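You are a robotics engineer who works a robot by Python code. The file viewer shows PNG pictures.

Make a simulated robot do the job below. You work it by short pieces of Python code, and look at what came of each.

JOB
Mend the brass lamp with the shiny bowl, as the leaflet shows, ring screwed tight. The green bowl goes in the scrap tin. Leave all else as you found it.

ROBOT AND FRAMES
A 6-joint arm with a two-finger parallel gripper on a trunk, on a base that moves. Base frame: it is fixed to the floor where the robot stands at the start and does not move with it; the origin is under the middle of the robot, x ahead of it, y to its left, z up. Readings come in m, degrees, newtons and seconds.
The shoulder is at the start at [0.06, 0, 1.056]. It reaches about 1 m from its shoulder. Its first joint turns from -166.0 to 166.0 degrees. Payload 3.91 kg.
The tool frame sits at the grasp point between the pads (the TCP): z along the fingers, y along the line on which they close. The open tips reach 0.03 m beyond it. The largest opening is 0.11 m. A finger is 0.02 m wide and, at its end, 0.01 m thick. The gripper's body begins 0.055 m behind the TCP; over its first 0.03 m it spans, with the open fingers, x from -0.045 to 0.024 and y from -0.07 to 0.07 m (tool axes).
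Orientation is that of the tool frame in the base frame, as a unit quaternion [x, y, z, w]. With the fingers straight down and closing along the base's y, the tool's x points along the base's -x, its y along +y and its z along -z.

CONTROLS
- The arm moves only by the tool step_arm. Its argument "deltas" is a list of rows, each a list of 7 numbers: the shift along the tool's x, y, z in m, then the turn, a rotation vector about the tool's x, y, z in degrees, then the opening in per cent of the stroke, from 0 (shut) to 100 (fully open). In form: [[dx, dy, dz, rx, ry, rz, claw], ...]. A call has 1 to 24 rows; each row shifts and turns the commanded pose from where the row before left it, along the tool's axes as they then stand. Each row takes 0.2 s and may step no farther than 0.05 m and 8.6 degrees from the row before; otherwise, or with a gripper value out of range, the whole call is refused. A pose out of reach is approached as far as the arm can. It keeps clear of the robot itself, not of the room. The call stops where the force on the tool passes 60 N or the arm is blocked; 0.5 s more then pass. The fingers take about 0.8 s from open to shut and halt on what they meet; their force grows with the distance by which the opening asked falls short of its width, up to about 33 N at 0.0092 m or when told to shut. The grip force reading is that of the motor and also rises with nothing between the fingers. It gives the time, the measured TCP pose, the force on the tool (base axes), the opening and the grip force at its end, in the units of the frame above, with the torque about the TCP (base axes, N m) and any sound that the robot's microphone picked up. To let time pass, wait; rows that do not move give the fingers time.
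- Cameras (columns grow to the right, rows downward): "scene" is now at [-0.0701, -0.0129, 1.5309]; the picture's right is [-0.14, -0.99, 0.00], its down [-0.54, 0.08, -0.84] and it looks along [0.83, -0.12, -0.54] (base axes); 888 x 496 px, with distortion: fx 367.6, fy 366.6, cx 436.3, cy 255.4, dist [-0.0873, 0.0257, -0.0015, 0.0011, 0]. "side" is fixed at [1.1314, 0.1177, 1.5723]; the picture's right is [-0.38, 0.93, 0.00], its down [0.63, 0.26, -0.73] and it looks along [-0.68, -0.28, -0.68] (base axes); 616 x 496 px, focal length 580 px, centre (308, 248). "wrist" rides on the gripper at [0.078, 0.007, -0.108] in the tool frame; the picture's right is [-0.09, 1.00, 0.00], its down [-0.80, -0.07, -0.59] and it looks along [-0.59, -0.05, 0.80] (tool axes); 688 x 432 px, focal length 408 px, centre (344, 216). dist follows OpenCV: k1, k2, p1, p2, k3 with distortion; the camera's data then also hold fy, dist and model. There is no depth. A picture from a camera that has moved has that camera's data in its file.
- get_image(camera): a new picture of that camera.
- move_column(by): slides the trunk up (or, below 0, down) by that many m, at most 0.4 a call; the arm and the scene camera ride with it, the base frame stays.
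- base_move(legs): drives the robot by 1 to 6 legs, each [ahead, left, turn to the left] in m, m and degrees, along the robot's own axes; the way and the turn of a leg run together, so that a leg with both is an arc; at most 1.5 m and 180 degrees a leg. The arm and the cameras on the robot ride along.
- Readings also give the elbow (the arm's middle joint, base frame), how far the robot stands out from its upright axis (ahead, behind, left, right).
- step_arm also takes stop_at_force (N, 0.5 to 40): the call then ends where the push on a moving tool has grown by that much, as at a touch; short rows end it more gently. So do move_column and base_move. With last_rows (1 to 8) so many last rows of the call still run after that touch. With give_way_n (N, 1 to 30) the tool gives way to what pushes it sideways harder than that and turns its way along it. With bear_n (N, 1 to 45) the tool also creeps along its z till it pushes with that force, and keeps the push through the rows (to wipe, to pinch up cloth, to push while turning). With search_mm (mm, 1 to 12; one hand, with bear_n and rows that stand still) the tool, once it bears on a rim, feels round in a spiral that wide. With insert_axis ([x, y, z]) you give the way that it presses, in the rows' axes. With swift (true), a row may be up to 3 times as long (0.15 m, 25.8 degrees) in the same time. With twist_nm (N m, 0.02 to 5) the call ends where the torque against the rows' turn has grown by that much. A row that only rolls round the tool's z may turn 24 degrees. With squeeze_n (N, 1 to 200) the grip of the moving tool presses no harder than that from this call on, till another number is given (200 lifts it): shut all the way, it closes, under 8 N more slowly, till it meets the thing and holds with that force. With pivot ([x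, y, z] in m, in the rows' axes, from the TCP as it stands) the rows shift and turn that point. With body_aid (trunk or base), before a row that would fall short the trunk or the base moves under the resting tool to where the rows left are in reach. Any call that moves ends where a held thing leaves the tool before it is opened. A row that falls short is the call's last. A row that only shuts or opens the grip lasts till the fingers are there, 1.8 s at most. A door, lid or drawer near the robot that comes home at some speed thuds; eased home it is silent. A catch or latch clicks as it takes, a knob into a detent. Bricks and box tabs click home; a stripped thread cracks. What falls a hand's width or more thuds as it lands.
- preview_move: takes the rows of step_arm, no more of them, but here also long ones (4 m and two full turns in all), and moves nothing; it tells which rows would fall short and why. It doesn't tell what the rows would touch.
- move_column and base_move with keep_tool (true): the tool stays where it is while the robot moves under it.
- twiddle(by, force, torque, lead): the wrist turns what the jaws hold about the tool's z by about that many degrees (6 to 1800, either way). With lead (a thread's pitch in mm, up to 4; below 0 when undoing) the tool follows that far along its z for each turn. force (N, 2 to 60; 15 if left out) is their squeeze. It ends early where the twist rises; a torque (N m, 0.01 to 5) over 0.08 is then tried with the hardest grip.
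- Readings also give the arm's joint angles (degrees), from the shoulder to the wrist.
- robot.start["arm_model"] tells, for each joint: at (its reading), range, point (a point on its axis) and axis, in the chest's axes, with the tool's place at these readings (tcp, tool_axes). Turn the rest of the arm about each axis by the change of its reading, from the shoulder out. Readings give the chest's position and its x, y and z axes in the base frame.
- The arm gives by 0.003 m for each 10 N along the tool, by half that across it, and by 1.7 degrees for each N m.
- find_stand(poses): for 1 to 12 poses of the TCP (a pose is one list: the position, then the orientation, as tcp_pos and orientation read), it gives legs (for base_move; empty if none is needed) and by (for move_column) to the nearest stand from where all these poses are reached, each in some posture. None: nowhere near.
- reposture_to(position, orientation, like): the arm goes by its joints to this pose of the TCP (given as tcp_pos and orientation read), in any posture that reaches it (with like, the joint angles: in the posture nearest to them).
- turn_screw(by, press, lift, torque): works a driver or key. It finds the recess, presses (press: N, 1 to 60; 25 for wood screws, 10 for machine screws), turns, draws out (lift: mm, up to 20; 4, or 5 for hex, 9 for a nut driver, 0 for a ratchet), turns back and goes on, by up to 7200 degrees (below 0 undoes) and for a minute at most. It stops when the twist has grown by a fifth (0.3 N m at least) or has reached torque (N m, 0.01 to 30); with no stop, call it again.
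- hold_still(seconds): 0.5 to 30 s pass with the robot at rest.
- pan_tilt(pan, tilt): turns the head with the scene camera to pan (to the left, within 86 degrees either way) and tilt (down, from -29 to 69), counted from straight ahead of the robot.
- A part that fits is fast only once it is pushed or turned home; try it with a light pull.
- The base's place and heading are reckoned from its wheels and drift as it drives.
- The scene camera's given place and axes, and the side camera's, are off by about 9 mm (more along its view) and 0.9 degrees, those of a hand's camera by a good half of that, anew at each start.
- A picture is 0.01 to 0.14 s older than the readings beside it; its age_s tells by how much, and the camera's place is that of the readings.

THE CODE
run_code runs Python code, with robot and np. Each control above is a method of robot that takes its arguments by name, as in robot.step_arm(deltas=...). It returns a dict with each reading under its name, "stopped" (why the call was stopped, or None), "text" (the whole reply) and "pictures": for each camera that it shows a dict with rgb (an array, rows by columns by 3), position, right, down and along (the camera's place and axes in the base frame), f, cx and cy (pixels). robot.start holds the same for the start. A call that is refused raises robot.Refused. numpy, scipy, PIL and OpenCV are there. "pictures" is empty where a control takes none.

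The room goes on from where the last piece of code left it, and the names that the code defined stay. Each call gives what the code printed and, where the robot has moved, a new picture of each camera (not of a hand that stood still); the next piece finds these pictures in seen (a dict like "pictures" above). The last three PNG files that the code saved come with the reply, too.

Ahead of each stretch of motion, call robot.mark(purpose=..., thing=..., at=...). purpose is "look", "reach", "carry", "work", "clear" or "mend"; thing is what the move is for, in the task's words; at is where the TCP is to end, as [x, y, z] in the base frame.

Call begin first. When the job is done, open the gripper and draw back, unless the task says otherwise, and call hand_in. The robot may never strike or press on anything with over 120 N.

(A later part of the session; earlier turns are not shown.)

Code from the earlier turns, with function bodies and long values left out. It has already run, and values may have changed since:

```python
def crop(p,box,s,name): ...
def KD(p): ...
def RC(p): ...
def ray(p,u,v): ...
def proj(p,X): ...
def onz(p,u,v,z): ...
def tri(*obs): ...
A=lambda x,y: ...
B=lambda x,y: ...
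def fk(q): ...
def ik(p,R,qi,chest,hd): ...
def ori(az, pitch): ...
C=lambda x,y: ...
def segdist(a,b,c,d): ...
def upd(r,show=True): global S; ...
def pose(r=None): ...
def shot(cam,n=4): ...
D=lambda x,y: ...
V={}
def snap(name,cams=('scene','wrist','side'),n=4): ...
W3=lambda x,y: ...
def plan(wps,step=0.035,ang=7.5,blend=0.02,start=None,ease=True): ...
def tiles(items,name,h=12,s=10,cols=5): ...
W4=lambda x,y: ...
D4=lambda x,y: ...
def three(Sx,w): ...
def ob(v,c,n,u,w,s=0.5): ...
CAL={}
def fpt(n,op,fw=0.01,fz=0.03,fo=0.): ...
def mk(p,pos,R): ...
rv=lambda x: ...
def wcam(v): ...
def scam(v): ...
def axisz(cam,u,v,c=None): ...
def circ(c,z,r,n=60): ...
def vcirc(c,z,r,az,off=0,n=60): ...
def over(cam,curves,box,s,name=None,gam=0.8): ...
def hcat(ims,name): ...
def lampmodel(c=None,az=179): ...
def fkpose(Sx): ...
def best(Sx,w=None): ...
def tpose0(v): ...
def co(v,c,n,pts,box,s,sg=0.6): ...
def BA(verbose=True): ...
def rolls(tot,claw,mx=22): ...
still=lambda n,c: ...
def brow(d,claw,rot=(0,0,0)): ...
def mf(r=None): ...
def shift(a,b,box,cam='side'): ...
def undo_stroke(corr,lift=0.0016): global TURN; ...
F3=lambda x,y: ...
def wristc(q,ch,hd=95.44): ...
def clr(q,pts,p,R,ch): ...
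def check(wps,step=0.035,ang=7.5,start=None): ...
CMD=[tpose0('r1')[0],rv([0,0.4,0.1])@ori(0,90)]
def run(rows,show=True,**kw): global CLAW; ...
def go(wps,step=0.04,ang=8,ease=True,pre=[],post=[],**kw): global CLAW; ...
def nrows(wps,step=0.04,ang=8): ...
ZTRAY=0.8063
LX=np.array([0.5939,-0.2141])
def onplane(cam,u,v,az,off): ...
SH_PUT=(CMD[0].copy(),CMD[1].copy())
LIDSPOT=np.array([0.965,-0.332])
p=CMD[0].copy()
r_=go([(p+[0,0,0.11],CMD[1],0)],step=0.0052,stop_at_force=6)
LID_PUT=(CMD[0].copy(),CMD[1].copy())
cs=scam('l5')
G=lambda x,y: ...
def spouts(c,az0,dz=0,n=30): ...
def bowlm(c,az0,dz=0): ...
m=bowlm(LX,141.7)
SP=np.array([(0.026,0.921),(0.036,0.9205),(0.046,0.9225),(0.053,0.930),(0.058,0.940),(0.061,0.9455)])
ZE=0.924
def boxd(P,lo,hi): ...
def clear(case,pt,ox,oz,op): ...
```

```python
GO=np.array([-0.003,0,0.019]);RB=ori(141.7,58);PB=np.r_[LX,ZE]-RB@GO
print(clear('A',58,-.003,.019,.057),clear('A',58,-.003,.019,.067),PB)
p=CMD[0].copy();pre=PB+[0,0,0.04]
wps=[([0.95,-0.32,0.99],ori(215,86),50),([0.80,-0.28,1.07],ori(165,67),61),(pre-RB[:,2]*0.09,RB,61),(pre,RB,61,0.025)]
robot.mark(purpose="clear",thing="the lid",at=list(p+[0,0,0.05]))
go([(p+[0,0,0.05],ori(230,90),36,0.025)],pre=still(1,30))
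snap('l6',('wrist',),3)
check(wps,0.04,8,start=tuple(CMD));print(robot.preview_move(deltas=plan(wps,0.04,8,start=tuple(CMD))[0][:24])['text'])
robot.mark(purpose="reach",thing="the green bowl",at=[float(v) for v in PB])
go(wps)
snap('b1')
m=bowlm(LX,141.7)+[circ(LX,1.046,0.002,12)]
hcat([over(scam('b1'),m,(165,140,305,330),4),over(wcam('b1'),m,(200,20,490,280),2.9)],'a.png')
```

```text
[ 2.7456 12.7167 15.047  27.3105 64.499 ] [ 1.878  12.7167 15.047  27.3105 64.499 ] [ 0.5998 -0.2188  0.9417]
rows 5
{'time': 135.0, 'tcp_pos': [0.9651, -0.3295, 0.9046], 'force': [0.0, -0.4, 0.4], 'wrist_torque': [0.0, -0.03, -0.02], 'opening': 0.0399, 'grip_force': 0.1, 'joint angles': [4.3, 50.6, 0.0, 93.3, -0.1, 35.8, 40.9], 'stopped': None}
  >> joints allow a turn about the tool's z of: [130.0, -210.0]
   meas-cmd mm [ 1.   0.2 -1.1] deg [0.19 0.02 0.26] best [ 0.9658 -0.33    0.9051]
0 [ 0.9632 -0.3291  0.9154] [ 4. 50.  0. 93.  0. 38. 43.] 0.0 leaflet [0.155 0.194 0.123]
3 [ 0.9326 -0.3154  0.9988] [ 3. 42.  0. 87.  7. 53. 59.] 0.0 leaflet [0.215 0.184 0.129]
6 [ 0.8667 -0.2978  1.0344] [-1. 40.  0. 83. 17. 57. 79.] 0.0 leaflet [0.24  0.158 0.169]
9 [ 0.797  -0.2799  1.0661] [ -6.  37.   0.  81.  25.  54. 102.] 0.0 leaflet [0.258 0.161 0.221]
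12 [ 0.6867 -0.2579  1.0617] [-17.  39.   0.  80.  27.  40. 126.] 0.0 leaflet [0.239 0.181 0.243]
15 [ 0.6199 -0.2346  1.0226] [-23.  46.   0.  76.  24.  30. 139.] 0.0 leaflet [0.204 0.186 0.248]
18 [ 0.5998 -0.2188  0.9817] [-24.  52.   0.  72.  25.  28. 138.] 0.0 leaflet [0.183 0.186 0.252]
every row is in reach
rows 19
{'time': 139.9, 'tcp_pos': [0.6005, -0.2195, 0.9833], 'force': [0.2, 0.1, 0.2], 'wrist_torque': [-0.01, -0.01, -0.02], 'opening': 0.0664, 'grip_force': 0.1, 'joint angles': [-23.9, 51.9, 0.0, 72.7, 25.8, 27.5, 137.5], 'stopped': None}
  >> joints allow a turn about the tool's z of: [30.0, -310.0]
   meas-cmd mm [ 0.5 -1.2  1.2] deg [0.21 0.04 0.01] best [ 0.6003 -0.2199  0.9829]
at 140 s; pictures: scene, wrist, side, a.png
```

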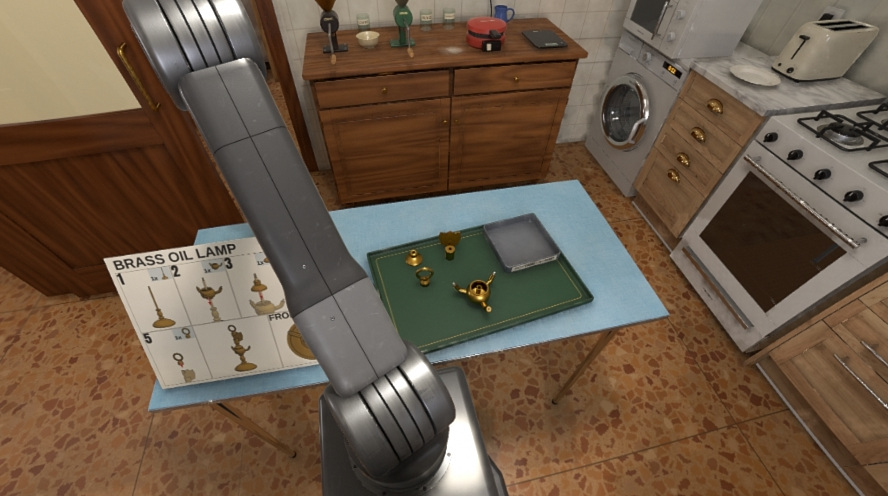

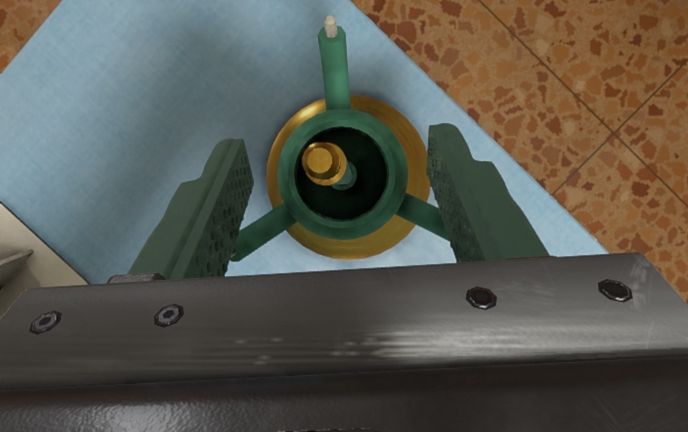

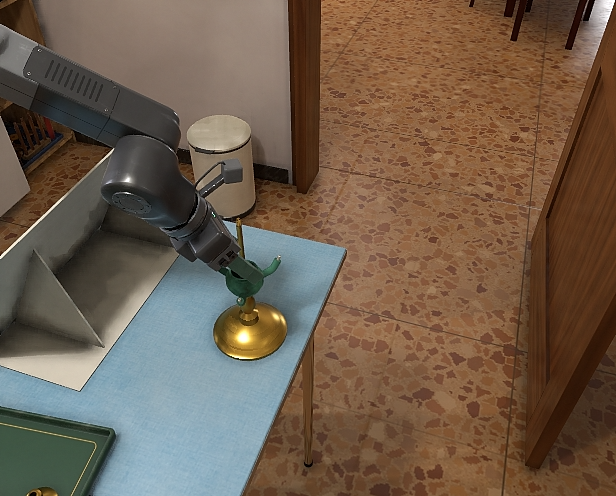

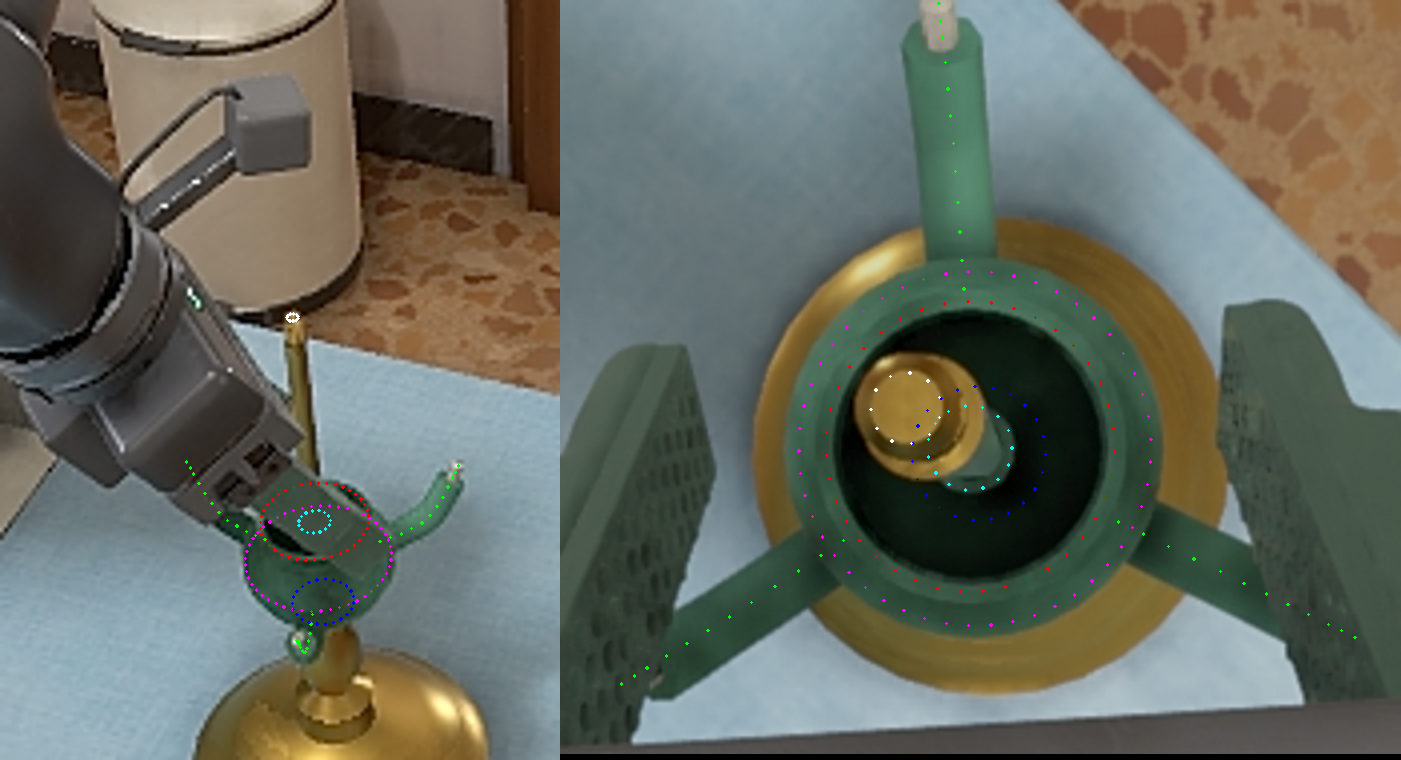

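```python
GO=np.array([-0.0035,0,0.019]);PB=np.r_[LX,ZE]-RB@GO
print(clear('A',58,-.0035,.019,.059),clear('A',58,-.0035,.019,.0704))
CMD[0]=tpose0('b1')[0]
r_=go([(PB+[0,0,0.028],RB,64),(PB,RB,64)],step=0.005,stop_at_force=3)
snap('b2',('wrist','side'),3)
if not r_['stopped']: run(still(3,0))
snap('b3',('wrist','side'),3)
hcat([over(wcam(v),m,(200,0,490,280),2.4) for v in ('b2','b3')],'a.png')
over(scam('b3'),[],(165,160,305,340),5,'b.png')
```

```text
[ 3.6474 12.2946 14.6215 27.5355 64.7639] [ 2.0004 12.2946 14.6215 27.5355 64.7639]
rows 11
{'time': 142.5, 'tcp_pos': [0.5994, -0.2187, 0.9404], 'force': [-0.1, -0.4, -0.2], 'wrist_torque': [-0.02, -0.01, -0.02], 'opening': 0.0693, 'grip_force': 0.2, 'joint angles': [-23.7, 56.1, 0.0, 72.1, 29.2, 24.4, 133.7], 'stopped': None}
  >> joints allow a turn about the tool's z of: [40.0, -300.0]
   meas-cmd mm [ 0.  -0.2 -1.2] deg [ 0.14 -0.03 -0.13] best [ 0.5995 -0.2187  0.9407]
{'time': 143.7, 'tcp_pos': [0.5994, -0.2186, 0.9403], 'force': [-0.5, 0.7, -0.4], 'wrist_torque': [0.0, 0.0, 0.0], 'opening': 0.0559, 'grip_force': 32.9, 'joint angles': [-23.8, 56.1, 0.0, 72.0, 28.9, 24.5, 133.9], 'stopped': None}
  >> mean force: [-0.12, -0.22, 0.13]
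  >> joints allow a turn about the tool's z of: [40.0, -300.0]
   meas-cmd mm [-0.5 -0.1 -1. ] deg [ 0.17 -0.08  0.01] best [ 0.599  -0.2186  0.9409]
at 144 s; pictures: scene, wrist, side, a.png, b.png
```

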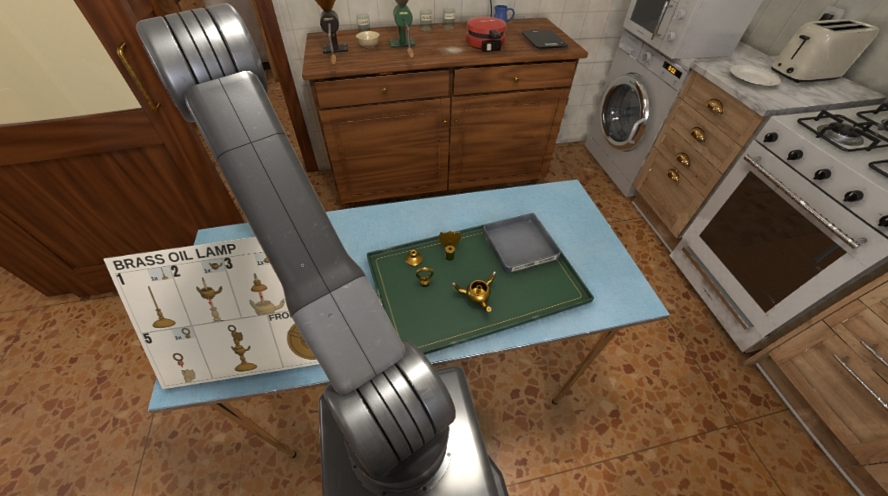

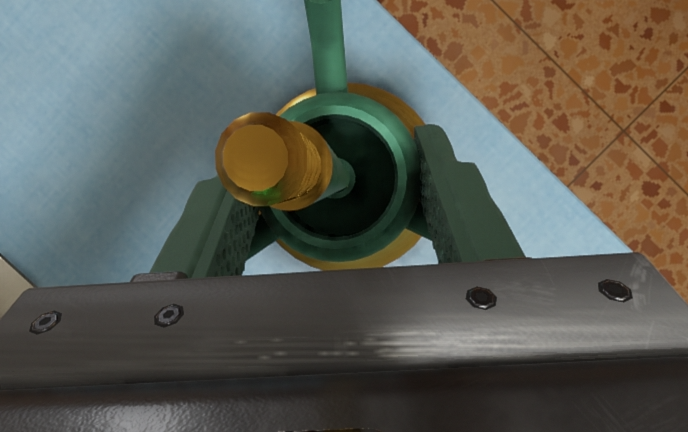

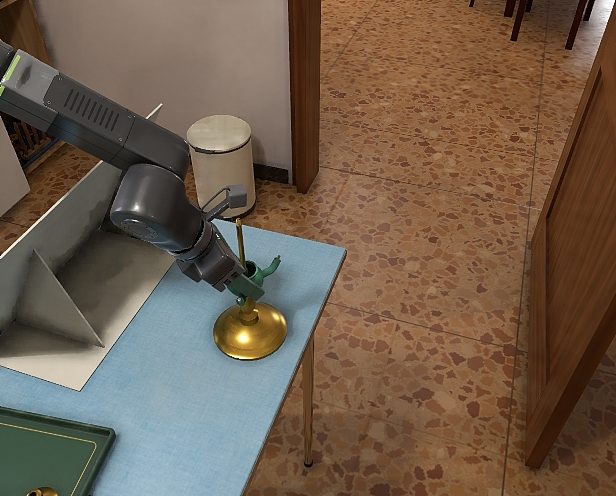

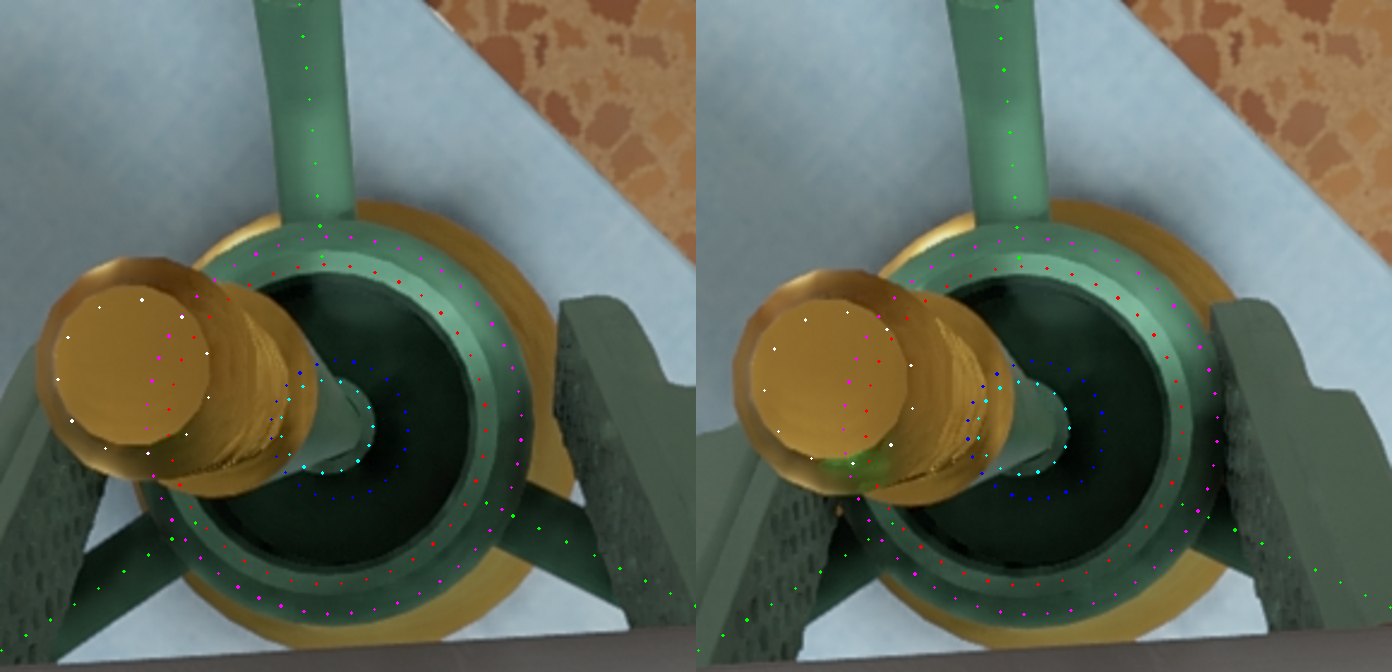

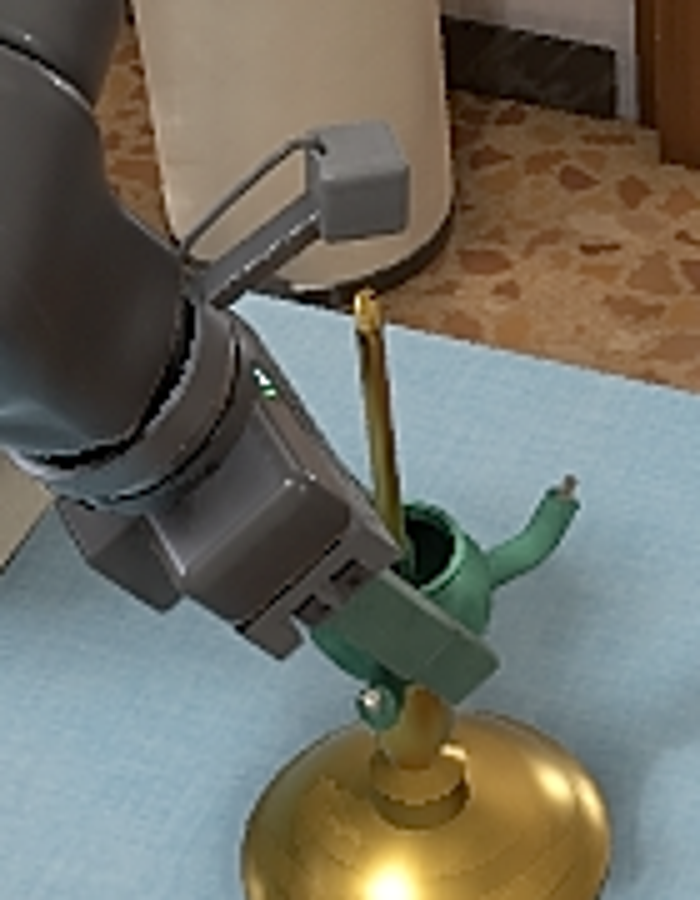

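```python
robot.mark(purpose="carry",thing="the green bowl, to the scrap tin",at=[1.245,-0.305,0.85])
p=CMD[0].copy()
r_=go([(p+[0,0,0.158],CMD[1],0)],step=0.0075,stop_at_force=6)
snap('b4')
hcat([over(wcam('b4'),[],(200,0,490,280),2.8),over(scam('b4'),[],(165,120,305,320),4)],'a.png')
crop(V['b4']['scene'],(395,205,575,320),7,'b.png')
```

```text
rows 24
{'time': 150.7, 'tcp_pos': [0.5985, -0.2184, 1.0989], 'force': [0.7, 0.5, -2.6], 'wrist_torque': [0.02, -0.01, 0.04], 'opening': 0.0559, 'grip_force': 33.1, 'joint angles': [-24.4, 42.3, 0.0, 69.5, 17.8, 39.3, 147.1], 'stopped': None}
  >> joints allow a turn about the tool's z of: [20.0, -320.0]
   meas-cmd mm [-1.  -0.4 -0.7] deg [ 0.24 -0.13 -0.07] best [ 0.5985 -0.2189  1.0992]
at 151 s; pictures: scene, wrist, side, a.png, b.png
```

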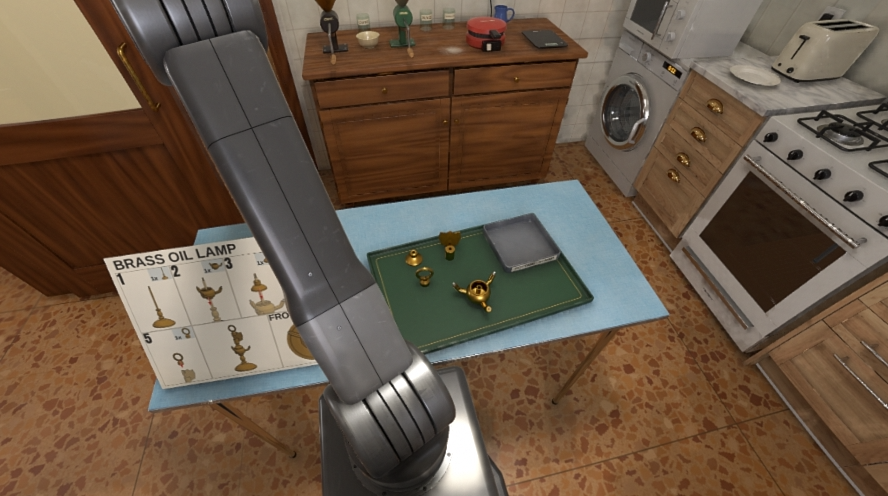

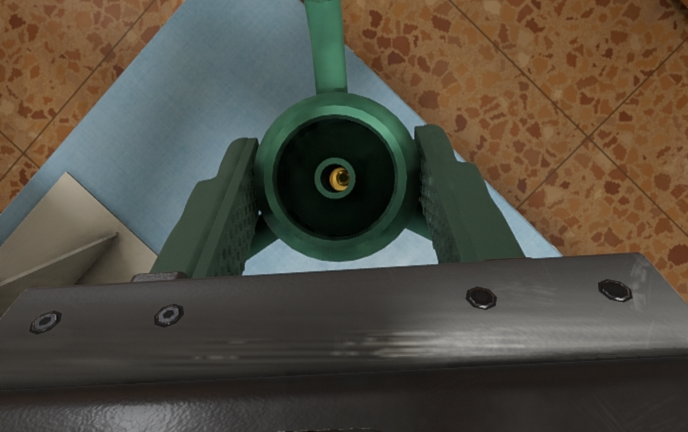

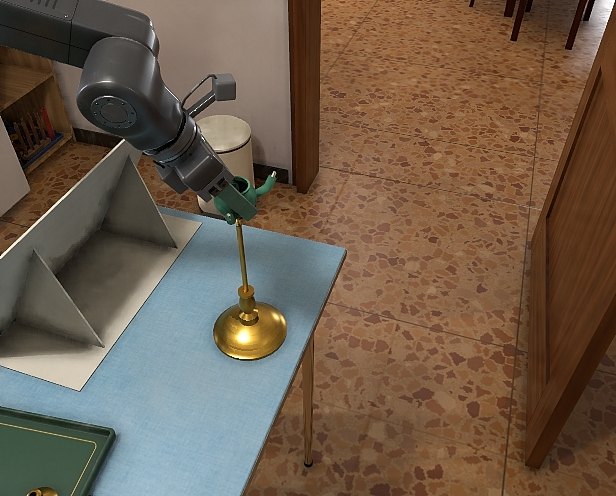

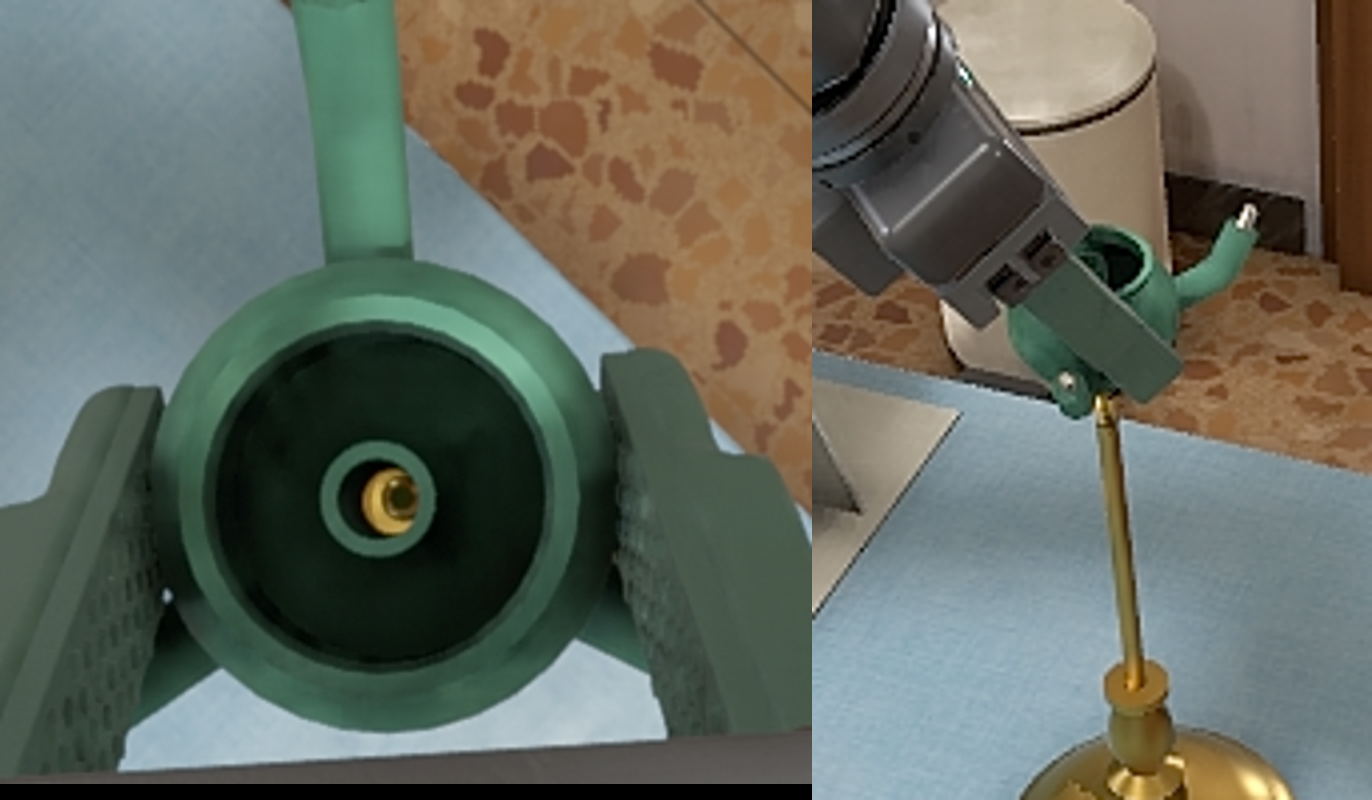

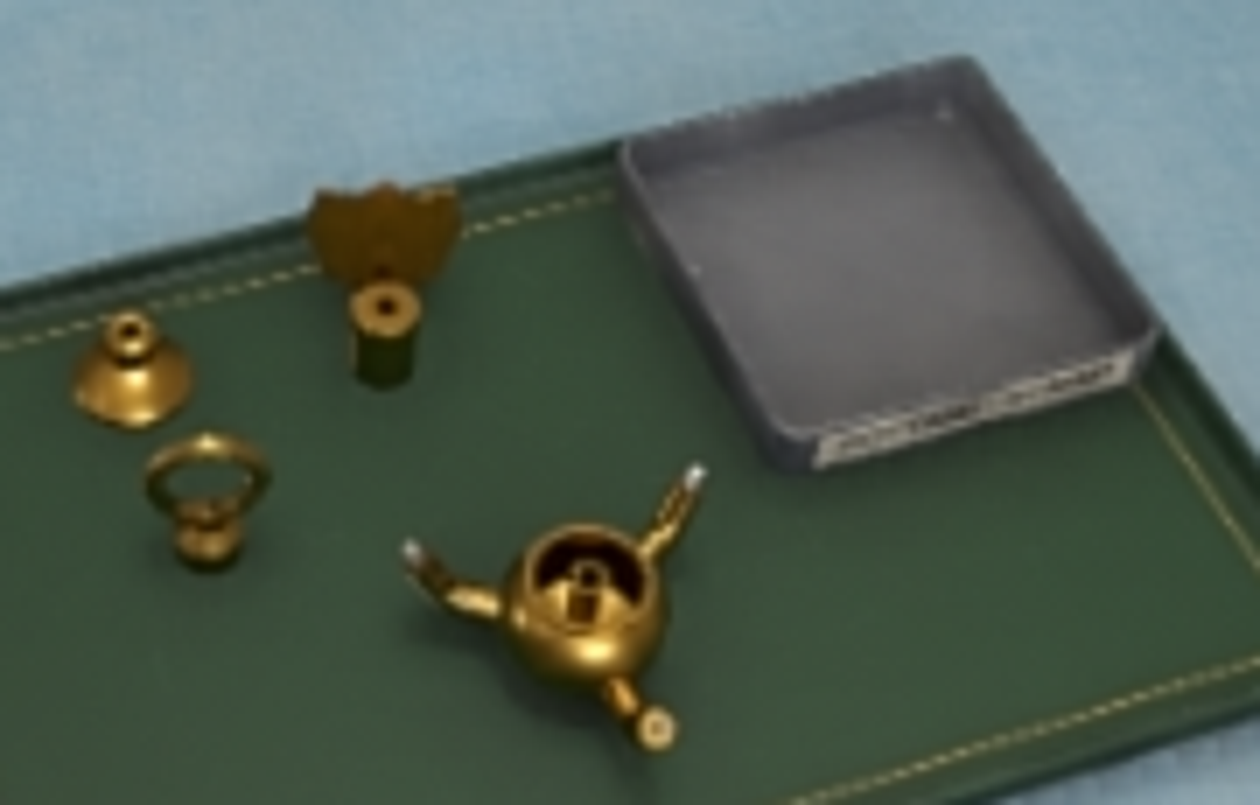

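```python
s4=V['b4']['scene'];H=lambda x,y:(s4,395+x/7-.5,205+y/7-.5)
e1=LID_PUT[0][:2]-onz(*H(129,331),ZTRAY+.03)[:2];e2=SH_PUT[0][:2]-onz(*H(385,307),ZTRAY+.035)[:2];print(e1,e2)
tin=np.array([onz(*H(*p),0.833)[:2]+e2 for p in ((617,143),(968,52),(1162,328),(785,440))]);print(tin,tin.mean(0))
wk=np.array([onz(*H(*p),0.851)[:2]+e2 for p in ((411,550),(696,472),(657,728))]);SB=wk.mean(0);print(SB,onz(*H(589,575),0.85)[:2]+e2,np.degrees(np.arctan2(*(wk-SB).T[::-1])),np.hypot(*(wk-SB).T))
print('seat',axisz(scam('b4'),165+(1136-812)/4-.5,120+683/4-.5))
TC=tin.mean(0)+[-0.008,0.003];RT=ori(147,58)
PT_=np.r_[TC,ZTRAY+0.002+0.024]-RT@GO
wps=[(CMD[0]+[0,0,0.025],RB,0,0.02),([0.95,-0.26,1.11],RB,0),(PT_+[-0.05,0.005,0.15],RT,0),(PT_+[0,0,0.09],RT,0,0.03),(PT_+[0,0,0.045],RT,0,0.02)]
check(wps,0.045,8,start=tuple(CMD));print(robot.preview_move(deltas=plan(wps,0.045,8,start=tuple(CMD))[0][:24])['text'])
go(wps,0.045)
snap('t1')
```

```text
[ 0.0131 -0.0106] [ 0.0112 -0.0113]
[[ 1.1648 -0.2511]
 [ 1.3213 -0.2149]
 [ 1.3522 -0.3713]
 [ 1.1961 -0.4075]] [ 1.2586 -0.3112]
[ 1.109  -0.4726] [ 1.11   -0.4699] [161.4723  41.5572 -79.3255] [0.061  0.0621 0.0616]
seat (np.float64(0.8991), np.float64(-0.0003))
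0 [ 0.5995 -0.2185  1.1047] [-24.  42.   0.  69.  18.  40. 147.] 0.0 leaflet [0.271 0.234 0.302]
3 [ 0.6716 -0.227   1.1219] [-18.  37.   0.  74.  22.  42. 139.] 0.0 leaflet [0.288 0.228 0.302]
6 [ 0.8014 -0.2424  1.1163] [ -4.  33.   0.  80.  30.  46. 120.] 0.0 leaflet [0.29  0.204 0.28 ]
9 [ 0.9305 -0.2579  1.1096] [ 12.  33.   0.  81.  34.  53. 104.] 0.0 leaflet [0.326 0.224 0.29 ]
12 [ 1.051  -0.2785  1.0668] [26. 39.  0. 78. 37. 59. 87.] 0.0 leaflet [0.368 0.29  0.327]
15 [ 1.1692 -0.3002  1.0162] [38. 49.  0. 70. 36. 65. 74.] 0.0 leaflet [0.414 0.387 0.399]
18 [ 1.244  -0.3108  0.9546] [45. 59.  0. 62. 35. 67. 68.] 0.0 leaflet [0.43  0.466 0.457]
21 [ 1.2566 -0.3121  0.9   ] [46. 65.  0. 60. 35. 65. 64.] 0.0 leaflet [0.425 0.496 0.469]
22 [ 1.2566 -0.3121  0.8953] [46. 65.  0. 60. 36. 65. 64.] 0.0 leaflet [0.425 0.497 0.469]
every row is in reach
rows 23
{'time': 156.2, 'tcp_pos': [1.2571, -0.3107, 0.8959], 'force': [-0.7, 0.0, -1.9], 'wrist_torque': [-0.02, -0.02, -0.03], 'opening': 0.0559, 'grip_force': 32.8, 'joint angles': [45.6, 64.9, 0.0, 60.1, 35.8, 64.2, 64.4], 'stopped': None}
  >> joints allow a turn about the tool's z of: [100.0, -230.0]
   meas-cmd mm [ 0.3  1.4 -0.6] deg [ 0.04  0.04 -0.24] best [ 1.2568 -0.3106  0.8946]
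at 156 s; pictures: scene, wrist, side
```

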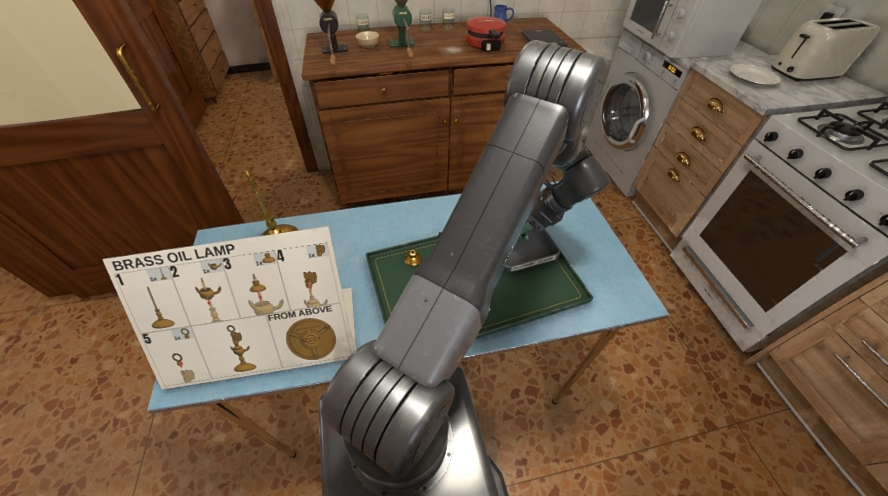

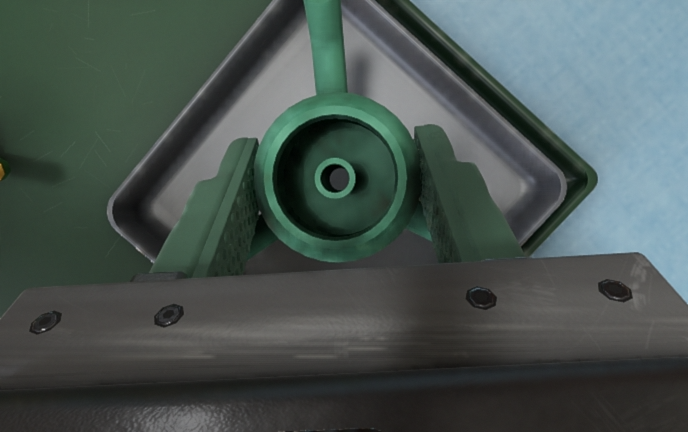

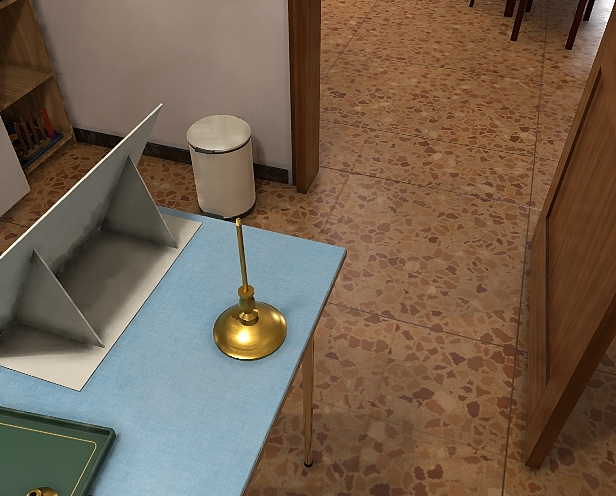

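```python
cw=wcam('t1');a=onz(cw,107,207,0.833);b=onz(cw,567,185,0.833);print(a,b,(a+b)/2)
go([(PT_+[0,0,0.008],RT,0,0.005),(PT_+[0,0,-0.008],RT,0,0.0015)],ease=False,stop_at_force=3)
snap('t2',('wrist','scene'),3)
```

```text
[ 1.1929 -0.406   0.833 ] [ 1.3159 -0.2259  0.833 ] [ 1.2544 -0.3159  0.833 ]
rows 19
{'time': 159.8, 'tcp_pos': [1.2556, -0.3113, 0.8503], 'force': [0.8, -0.9, 0.5], 'wrist_torque': [0.0, -0.03, 0.01], 'opening': 0.0559, 'grip_force': 32.8, 'joint angles': [45.6, 69.4, 0.0, 58.8, 36.7, 61.6, 62.2], 'stopped': "stopped in row 15: the force on the tool changed by as much as was asked; the commanded pose now lies on the row's line, as far along as the tool got"}
  >> joints allow a turn about the tool's z of: [110.0, -230.0]
  >> stopped in row 15: the force on the tool changed by as much as was asked; the commanded pose now lies on the row's line, as far along as the tool got
   meas-cmd mm [-0.6  1.3  7.8] deg [ 0.04  0.   -0.19] best [ 1.256  -0.3107  0.8501]
STOPPED stopped in row 15: the force on the tool changed by as much as was asked; the commanded pose now lies on the row's line, as far along as the tool got
at 160 s; pictures: scene, wrist, side
```

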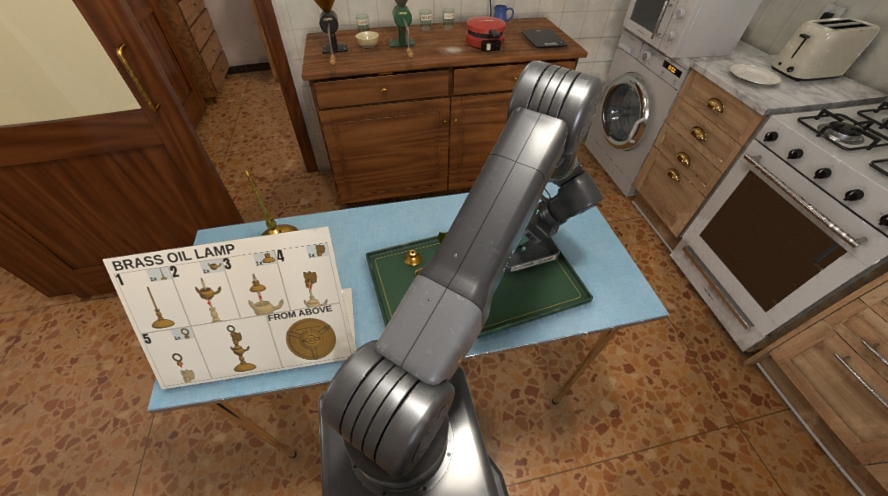

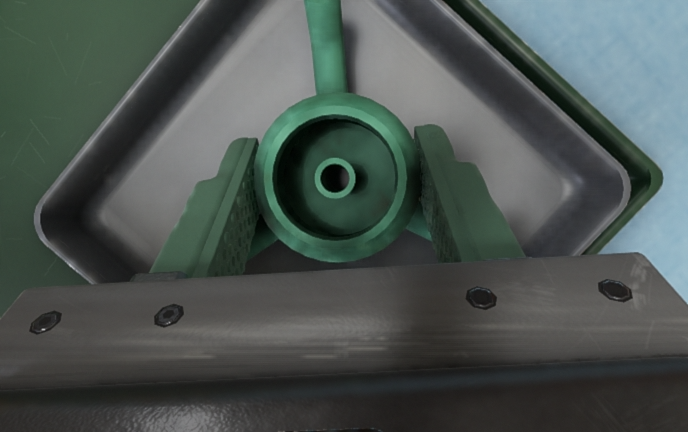

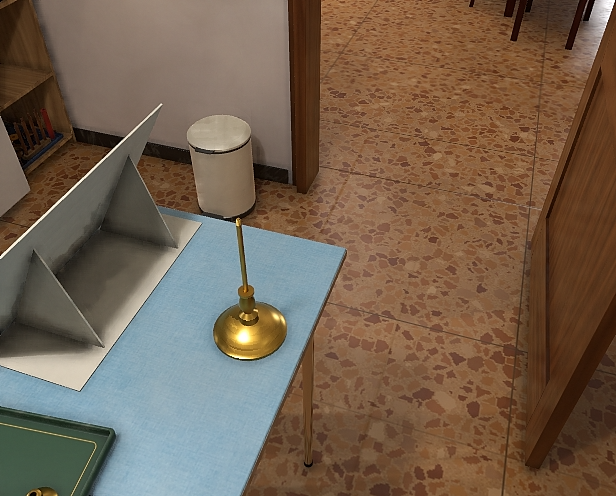

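```python
p=CMD[0].copy()
robot.mark(purpose="clear",thing="the green bowl",at=[float(v) for v in p+[0,0,0.07]])
go([(p+[0,0,0.07],RT,64,0.022)],pre=still(1,64))
snap('t3',('wrist',),3)
SB=np.array([1.108,-0.473]);RS=ori(161.3,58);PS=np.r_[SB,0.8308]-RS@GO
robot.mark(purpose="reach",thing="the shiny bowl",at=[float(v) for v in PS])
wps=[(CMD[0]+[-0.03,-0.035,0.02],ori(150,58),64),(PS+[0.02,0.02,0.085],RS,64),(PS+[0,0,0.055],RS,64,0.025)]
check(wps,0.04,8,start=tuple(CMD));go(wps)
snap('n1')
m=bowlm(SB,161.3,ZTRAY-0.899)
over(wcam('n1'),m,(200,0,490,280),4,'a.png');over(wcam('t3'),[],(0,0,688,300),1.5,'b.png')
```

```text
rows 7
{'time': 162.1, 'tcp_pos': [1.2548, -0.3105, 0.9215], 'force': [0.1, -0.5, 1.0], 'wrist_torque': [0.01, -0.04, 0.02], 'opening': 0.071, 'grip_force': 0.0, 'joint angles': [45.6, 62.4, 0.0, 60.4, 35.2, 66.1, 65.5], 'stopped': None}
  >> joints allow a turn about the tool's z of: [100.0, -230.0]
   meas-cmd mm [-0.1  0.1  0.4] deg [0.13 0.06 0.04] best [ 1.2559 -0.3106  0.9205]
0 [ 1.2507 -0.3169  0.9236] [45. 61.  0. 62. 35. 66. 65.] 0.0 leaflet [0.43  0.48  0.461]
3 [ 1.1874 -0.3921  0.9374] [45. 53.  0. 79. 36. 62. 54.] 0.0 leaflet [0.421 0.401 0.38 ]
6 [ 1.1257 -0.4643  0.9197] [45. 50.  0. 94. 37. 55. 43.] 0.0 leaflet [0.391 0.349 0.313]
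8 [ 1.1147 -0.4753  0.9038] [45. 51.  0. 96. 39. 52. 40.] 0.0 leaflet [0.383 0.348 0.304]
rows 9
{'time': 164.9, 'tcp_pos': [1.1148, -0.474, 0.9037], 'force': [-0.2, 0.5, 0.6], 'wrist_torque': [0.01, 0.02, 0.0], 'opening': 0.071, 'grip_force': 0.1, 'joint angles': [44.8, 51.2, 0.0, 96.1, 39.0, 52.1, 39.4], 'stopped': None}
  >> joints allow a turn about the tool's z of: [130.0, -210.0]
   meas-cmd mm [ 0.3 -0.  -1.5] deg [ 0.22 -0.02  0.17] best [ 1.1151 -0.4753  0.9022]
at 165 s; pictures: scene, wrist, side, a.png, b.png
```

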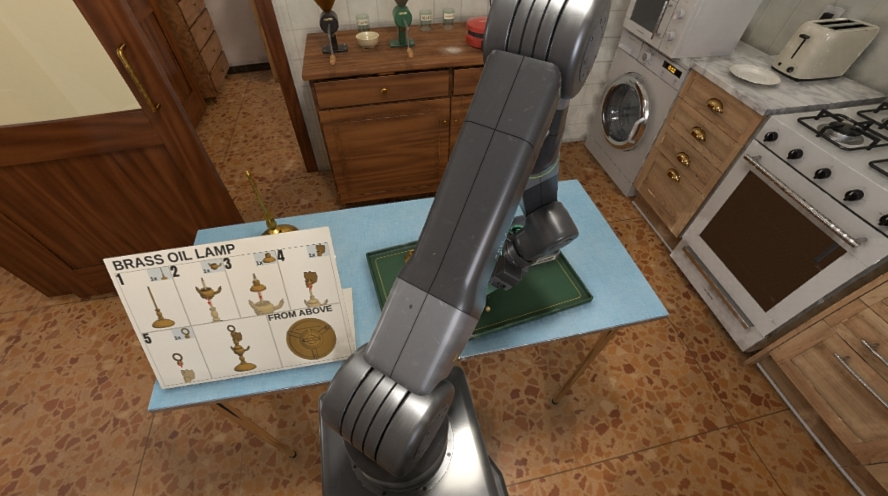

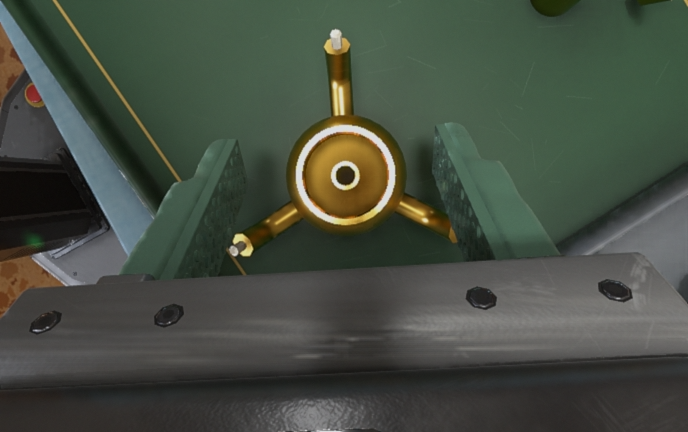

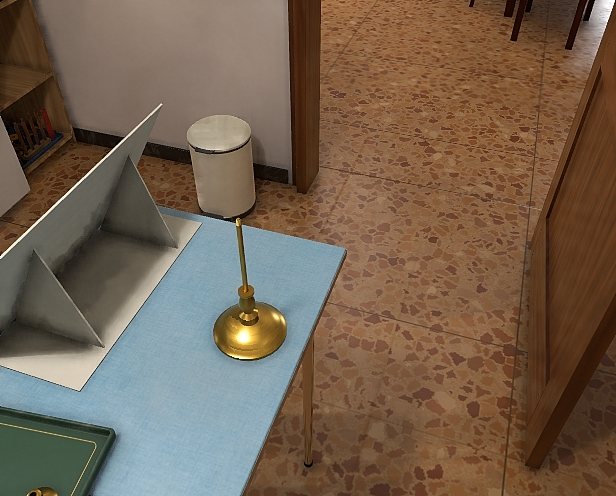

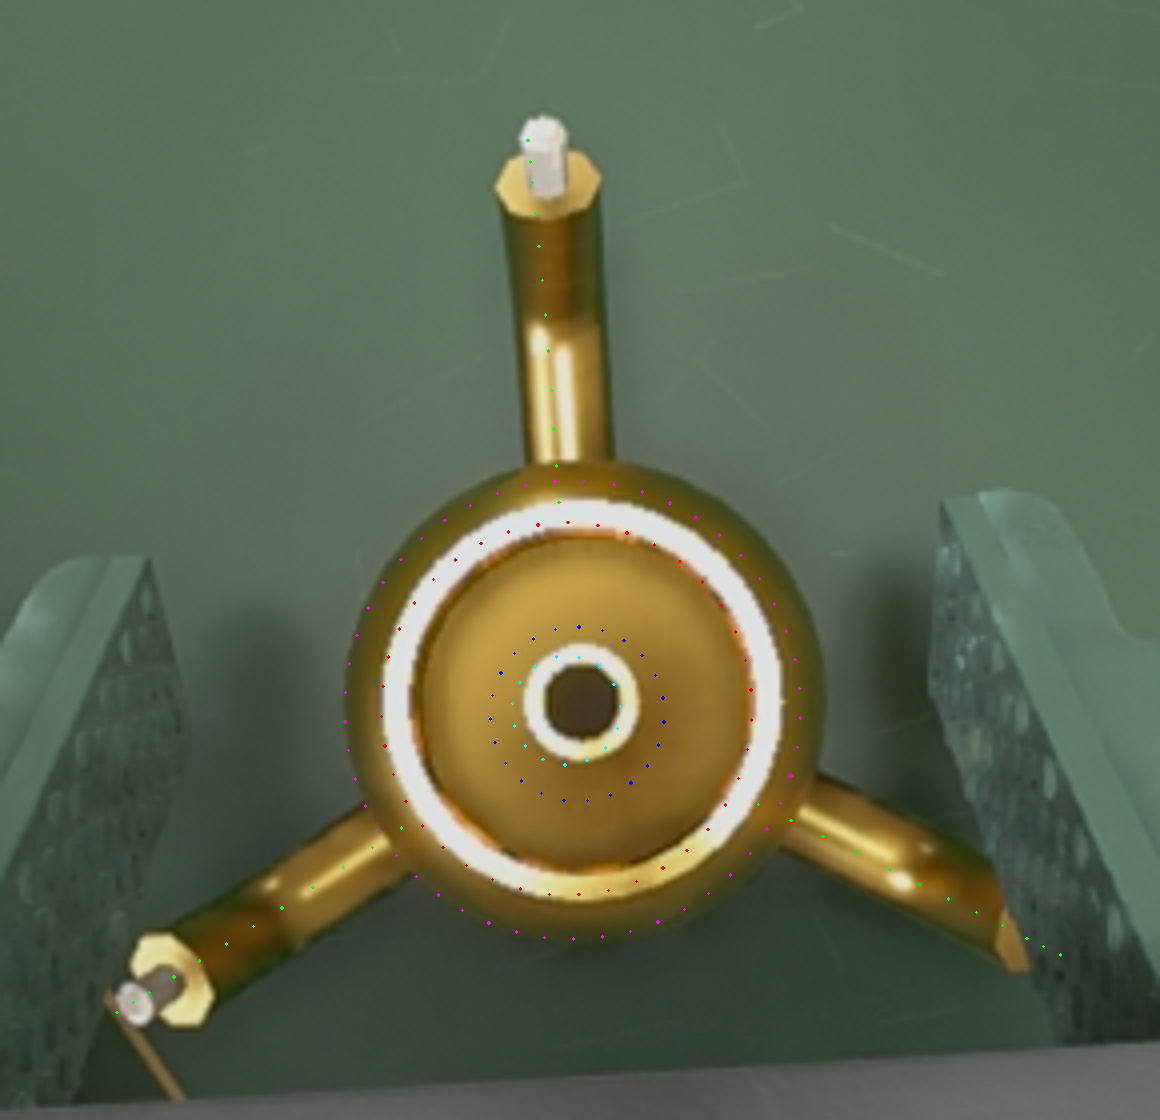

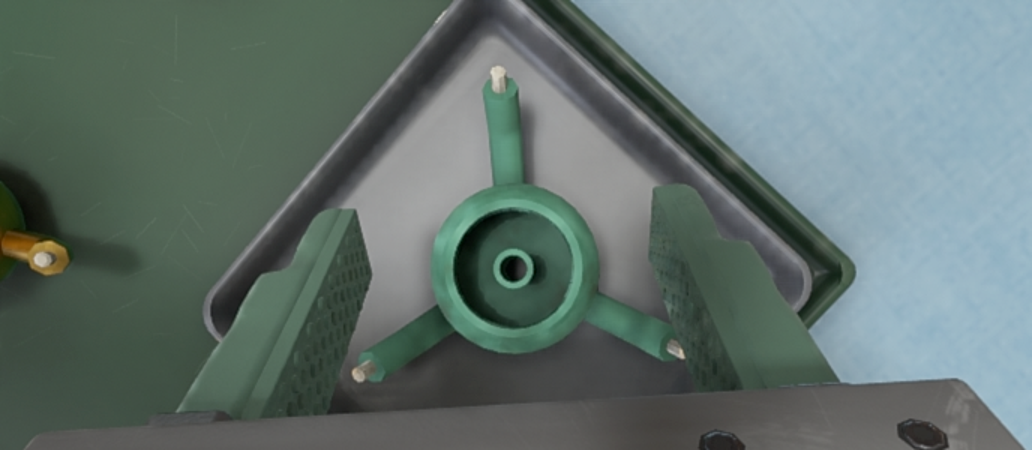

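```python
cw=wcam('n1');SB=onz(cw,200+582/4-.5,702/4-.5,0.8518)[:2];wk=onz(cw,200+544/4-.5,133/4-.5,0.853)[:2]-SB
azs=np.degrees(np.arctan2(wk[1],wk[0]));print(SB,azs)
RS=ori(azs,58);PS=np.r_[SB,0.8308]-RS@GO
CMD[0]=tpose0('n1')[0]
r_=go([(PS+[0,0,0.035],RS,64),(PS,RS,64)],step=0.005,stop_at_force=3)
snap('n2',('wrist',),3)
if not r_['stopped']: run(still(3,0))
snap('n3',('wrist',),3)
hcat([over(wcam(v),[],(230,0,450,280),2.1) for v in ('n2','n3','b4')],'a.png')
```

```text
[ 1.1078 -0.471 ] 161.3389874625122
rows 13
{'time': 167.8, 'tcp_pos': [1.1152, -0.4726, 0.8483], 'force': [0.3, -0.7, 0.1], 'wrist_torque': [-0.01, -0.01, 0.0], 'opening': 0.071, 'grip_force': 0.0, 'joint angles': [44.8, 58.8, 0.0, 93.9, 42.0, 48.0, 34.8], 'stopped': None}
  >> joints allow a turn about the tool's z of: [130.0, -200.0]
   meas-cmd mm [ 0.5  0.3 -1. ] deg [ 0.26 -0.07  0.05] best [ 1.115  -0.473   0.8477]
{'time': 169.2, 'tcp_pos': [1.1152, -0.473, 0.8487], 'force': [-0.3, 0.3, 2.2], 'wrist_torque': [0.08, -0.04, 0.02], 'opening': 0.0561, 'grip_force': 32.7, 'joint angles': [44.9, 58.8, 0.0, 93.8, 42.0, 48.1, 34.8], 'stopped': None}
  >> mean force: [-0.21, 0.11, 1.38]
  >> joints allow a turn about the tool's z of: [130.0, -200.0]
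   meas-cmd mm [ 0.9  0.2 -0.7] deg [0.31 0.07 0.01] best [ 1.1154 -0.4731  0.8481]
at 169 s; pictures: scene, wrist, side, a.png
```

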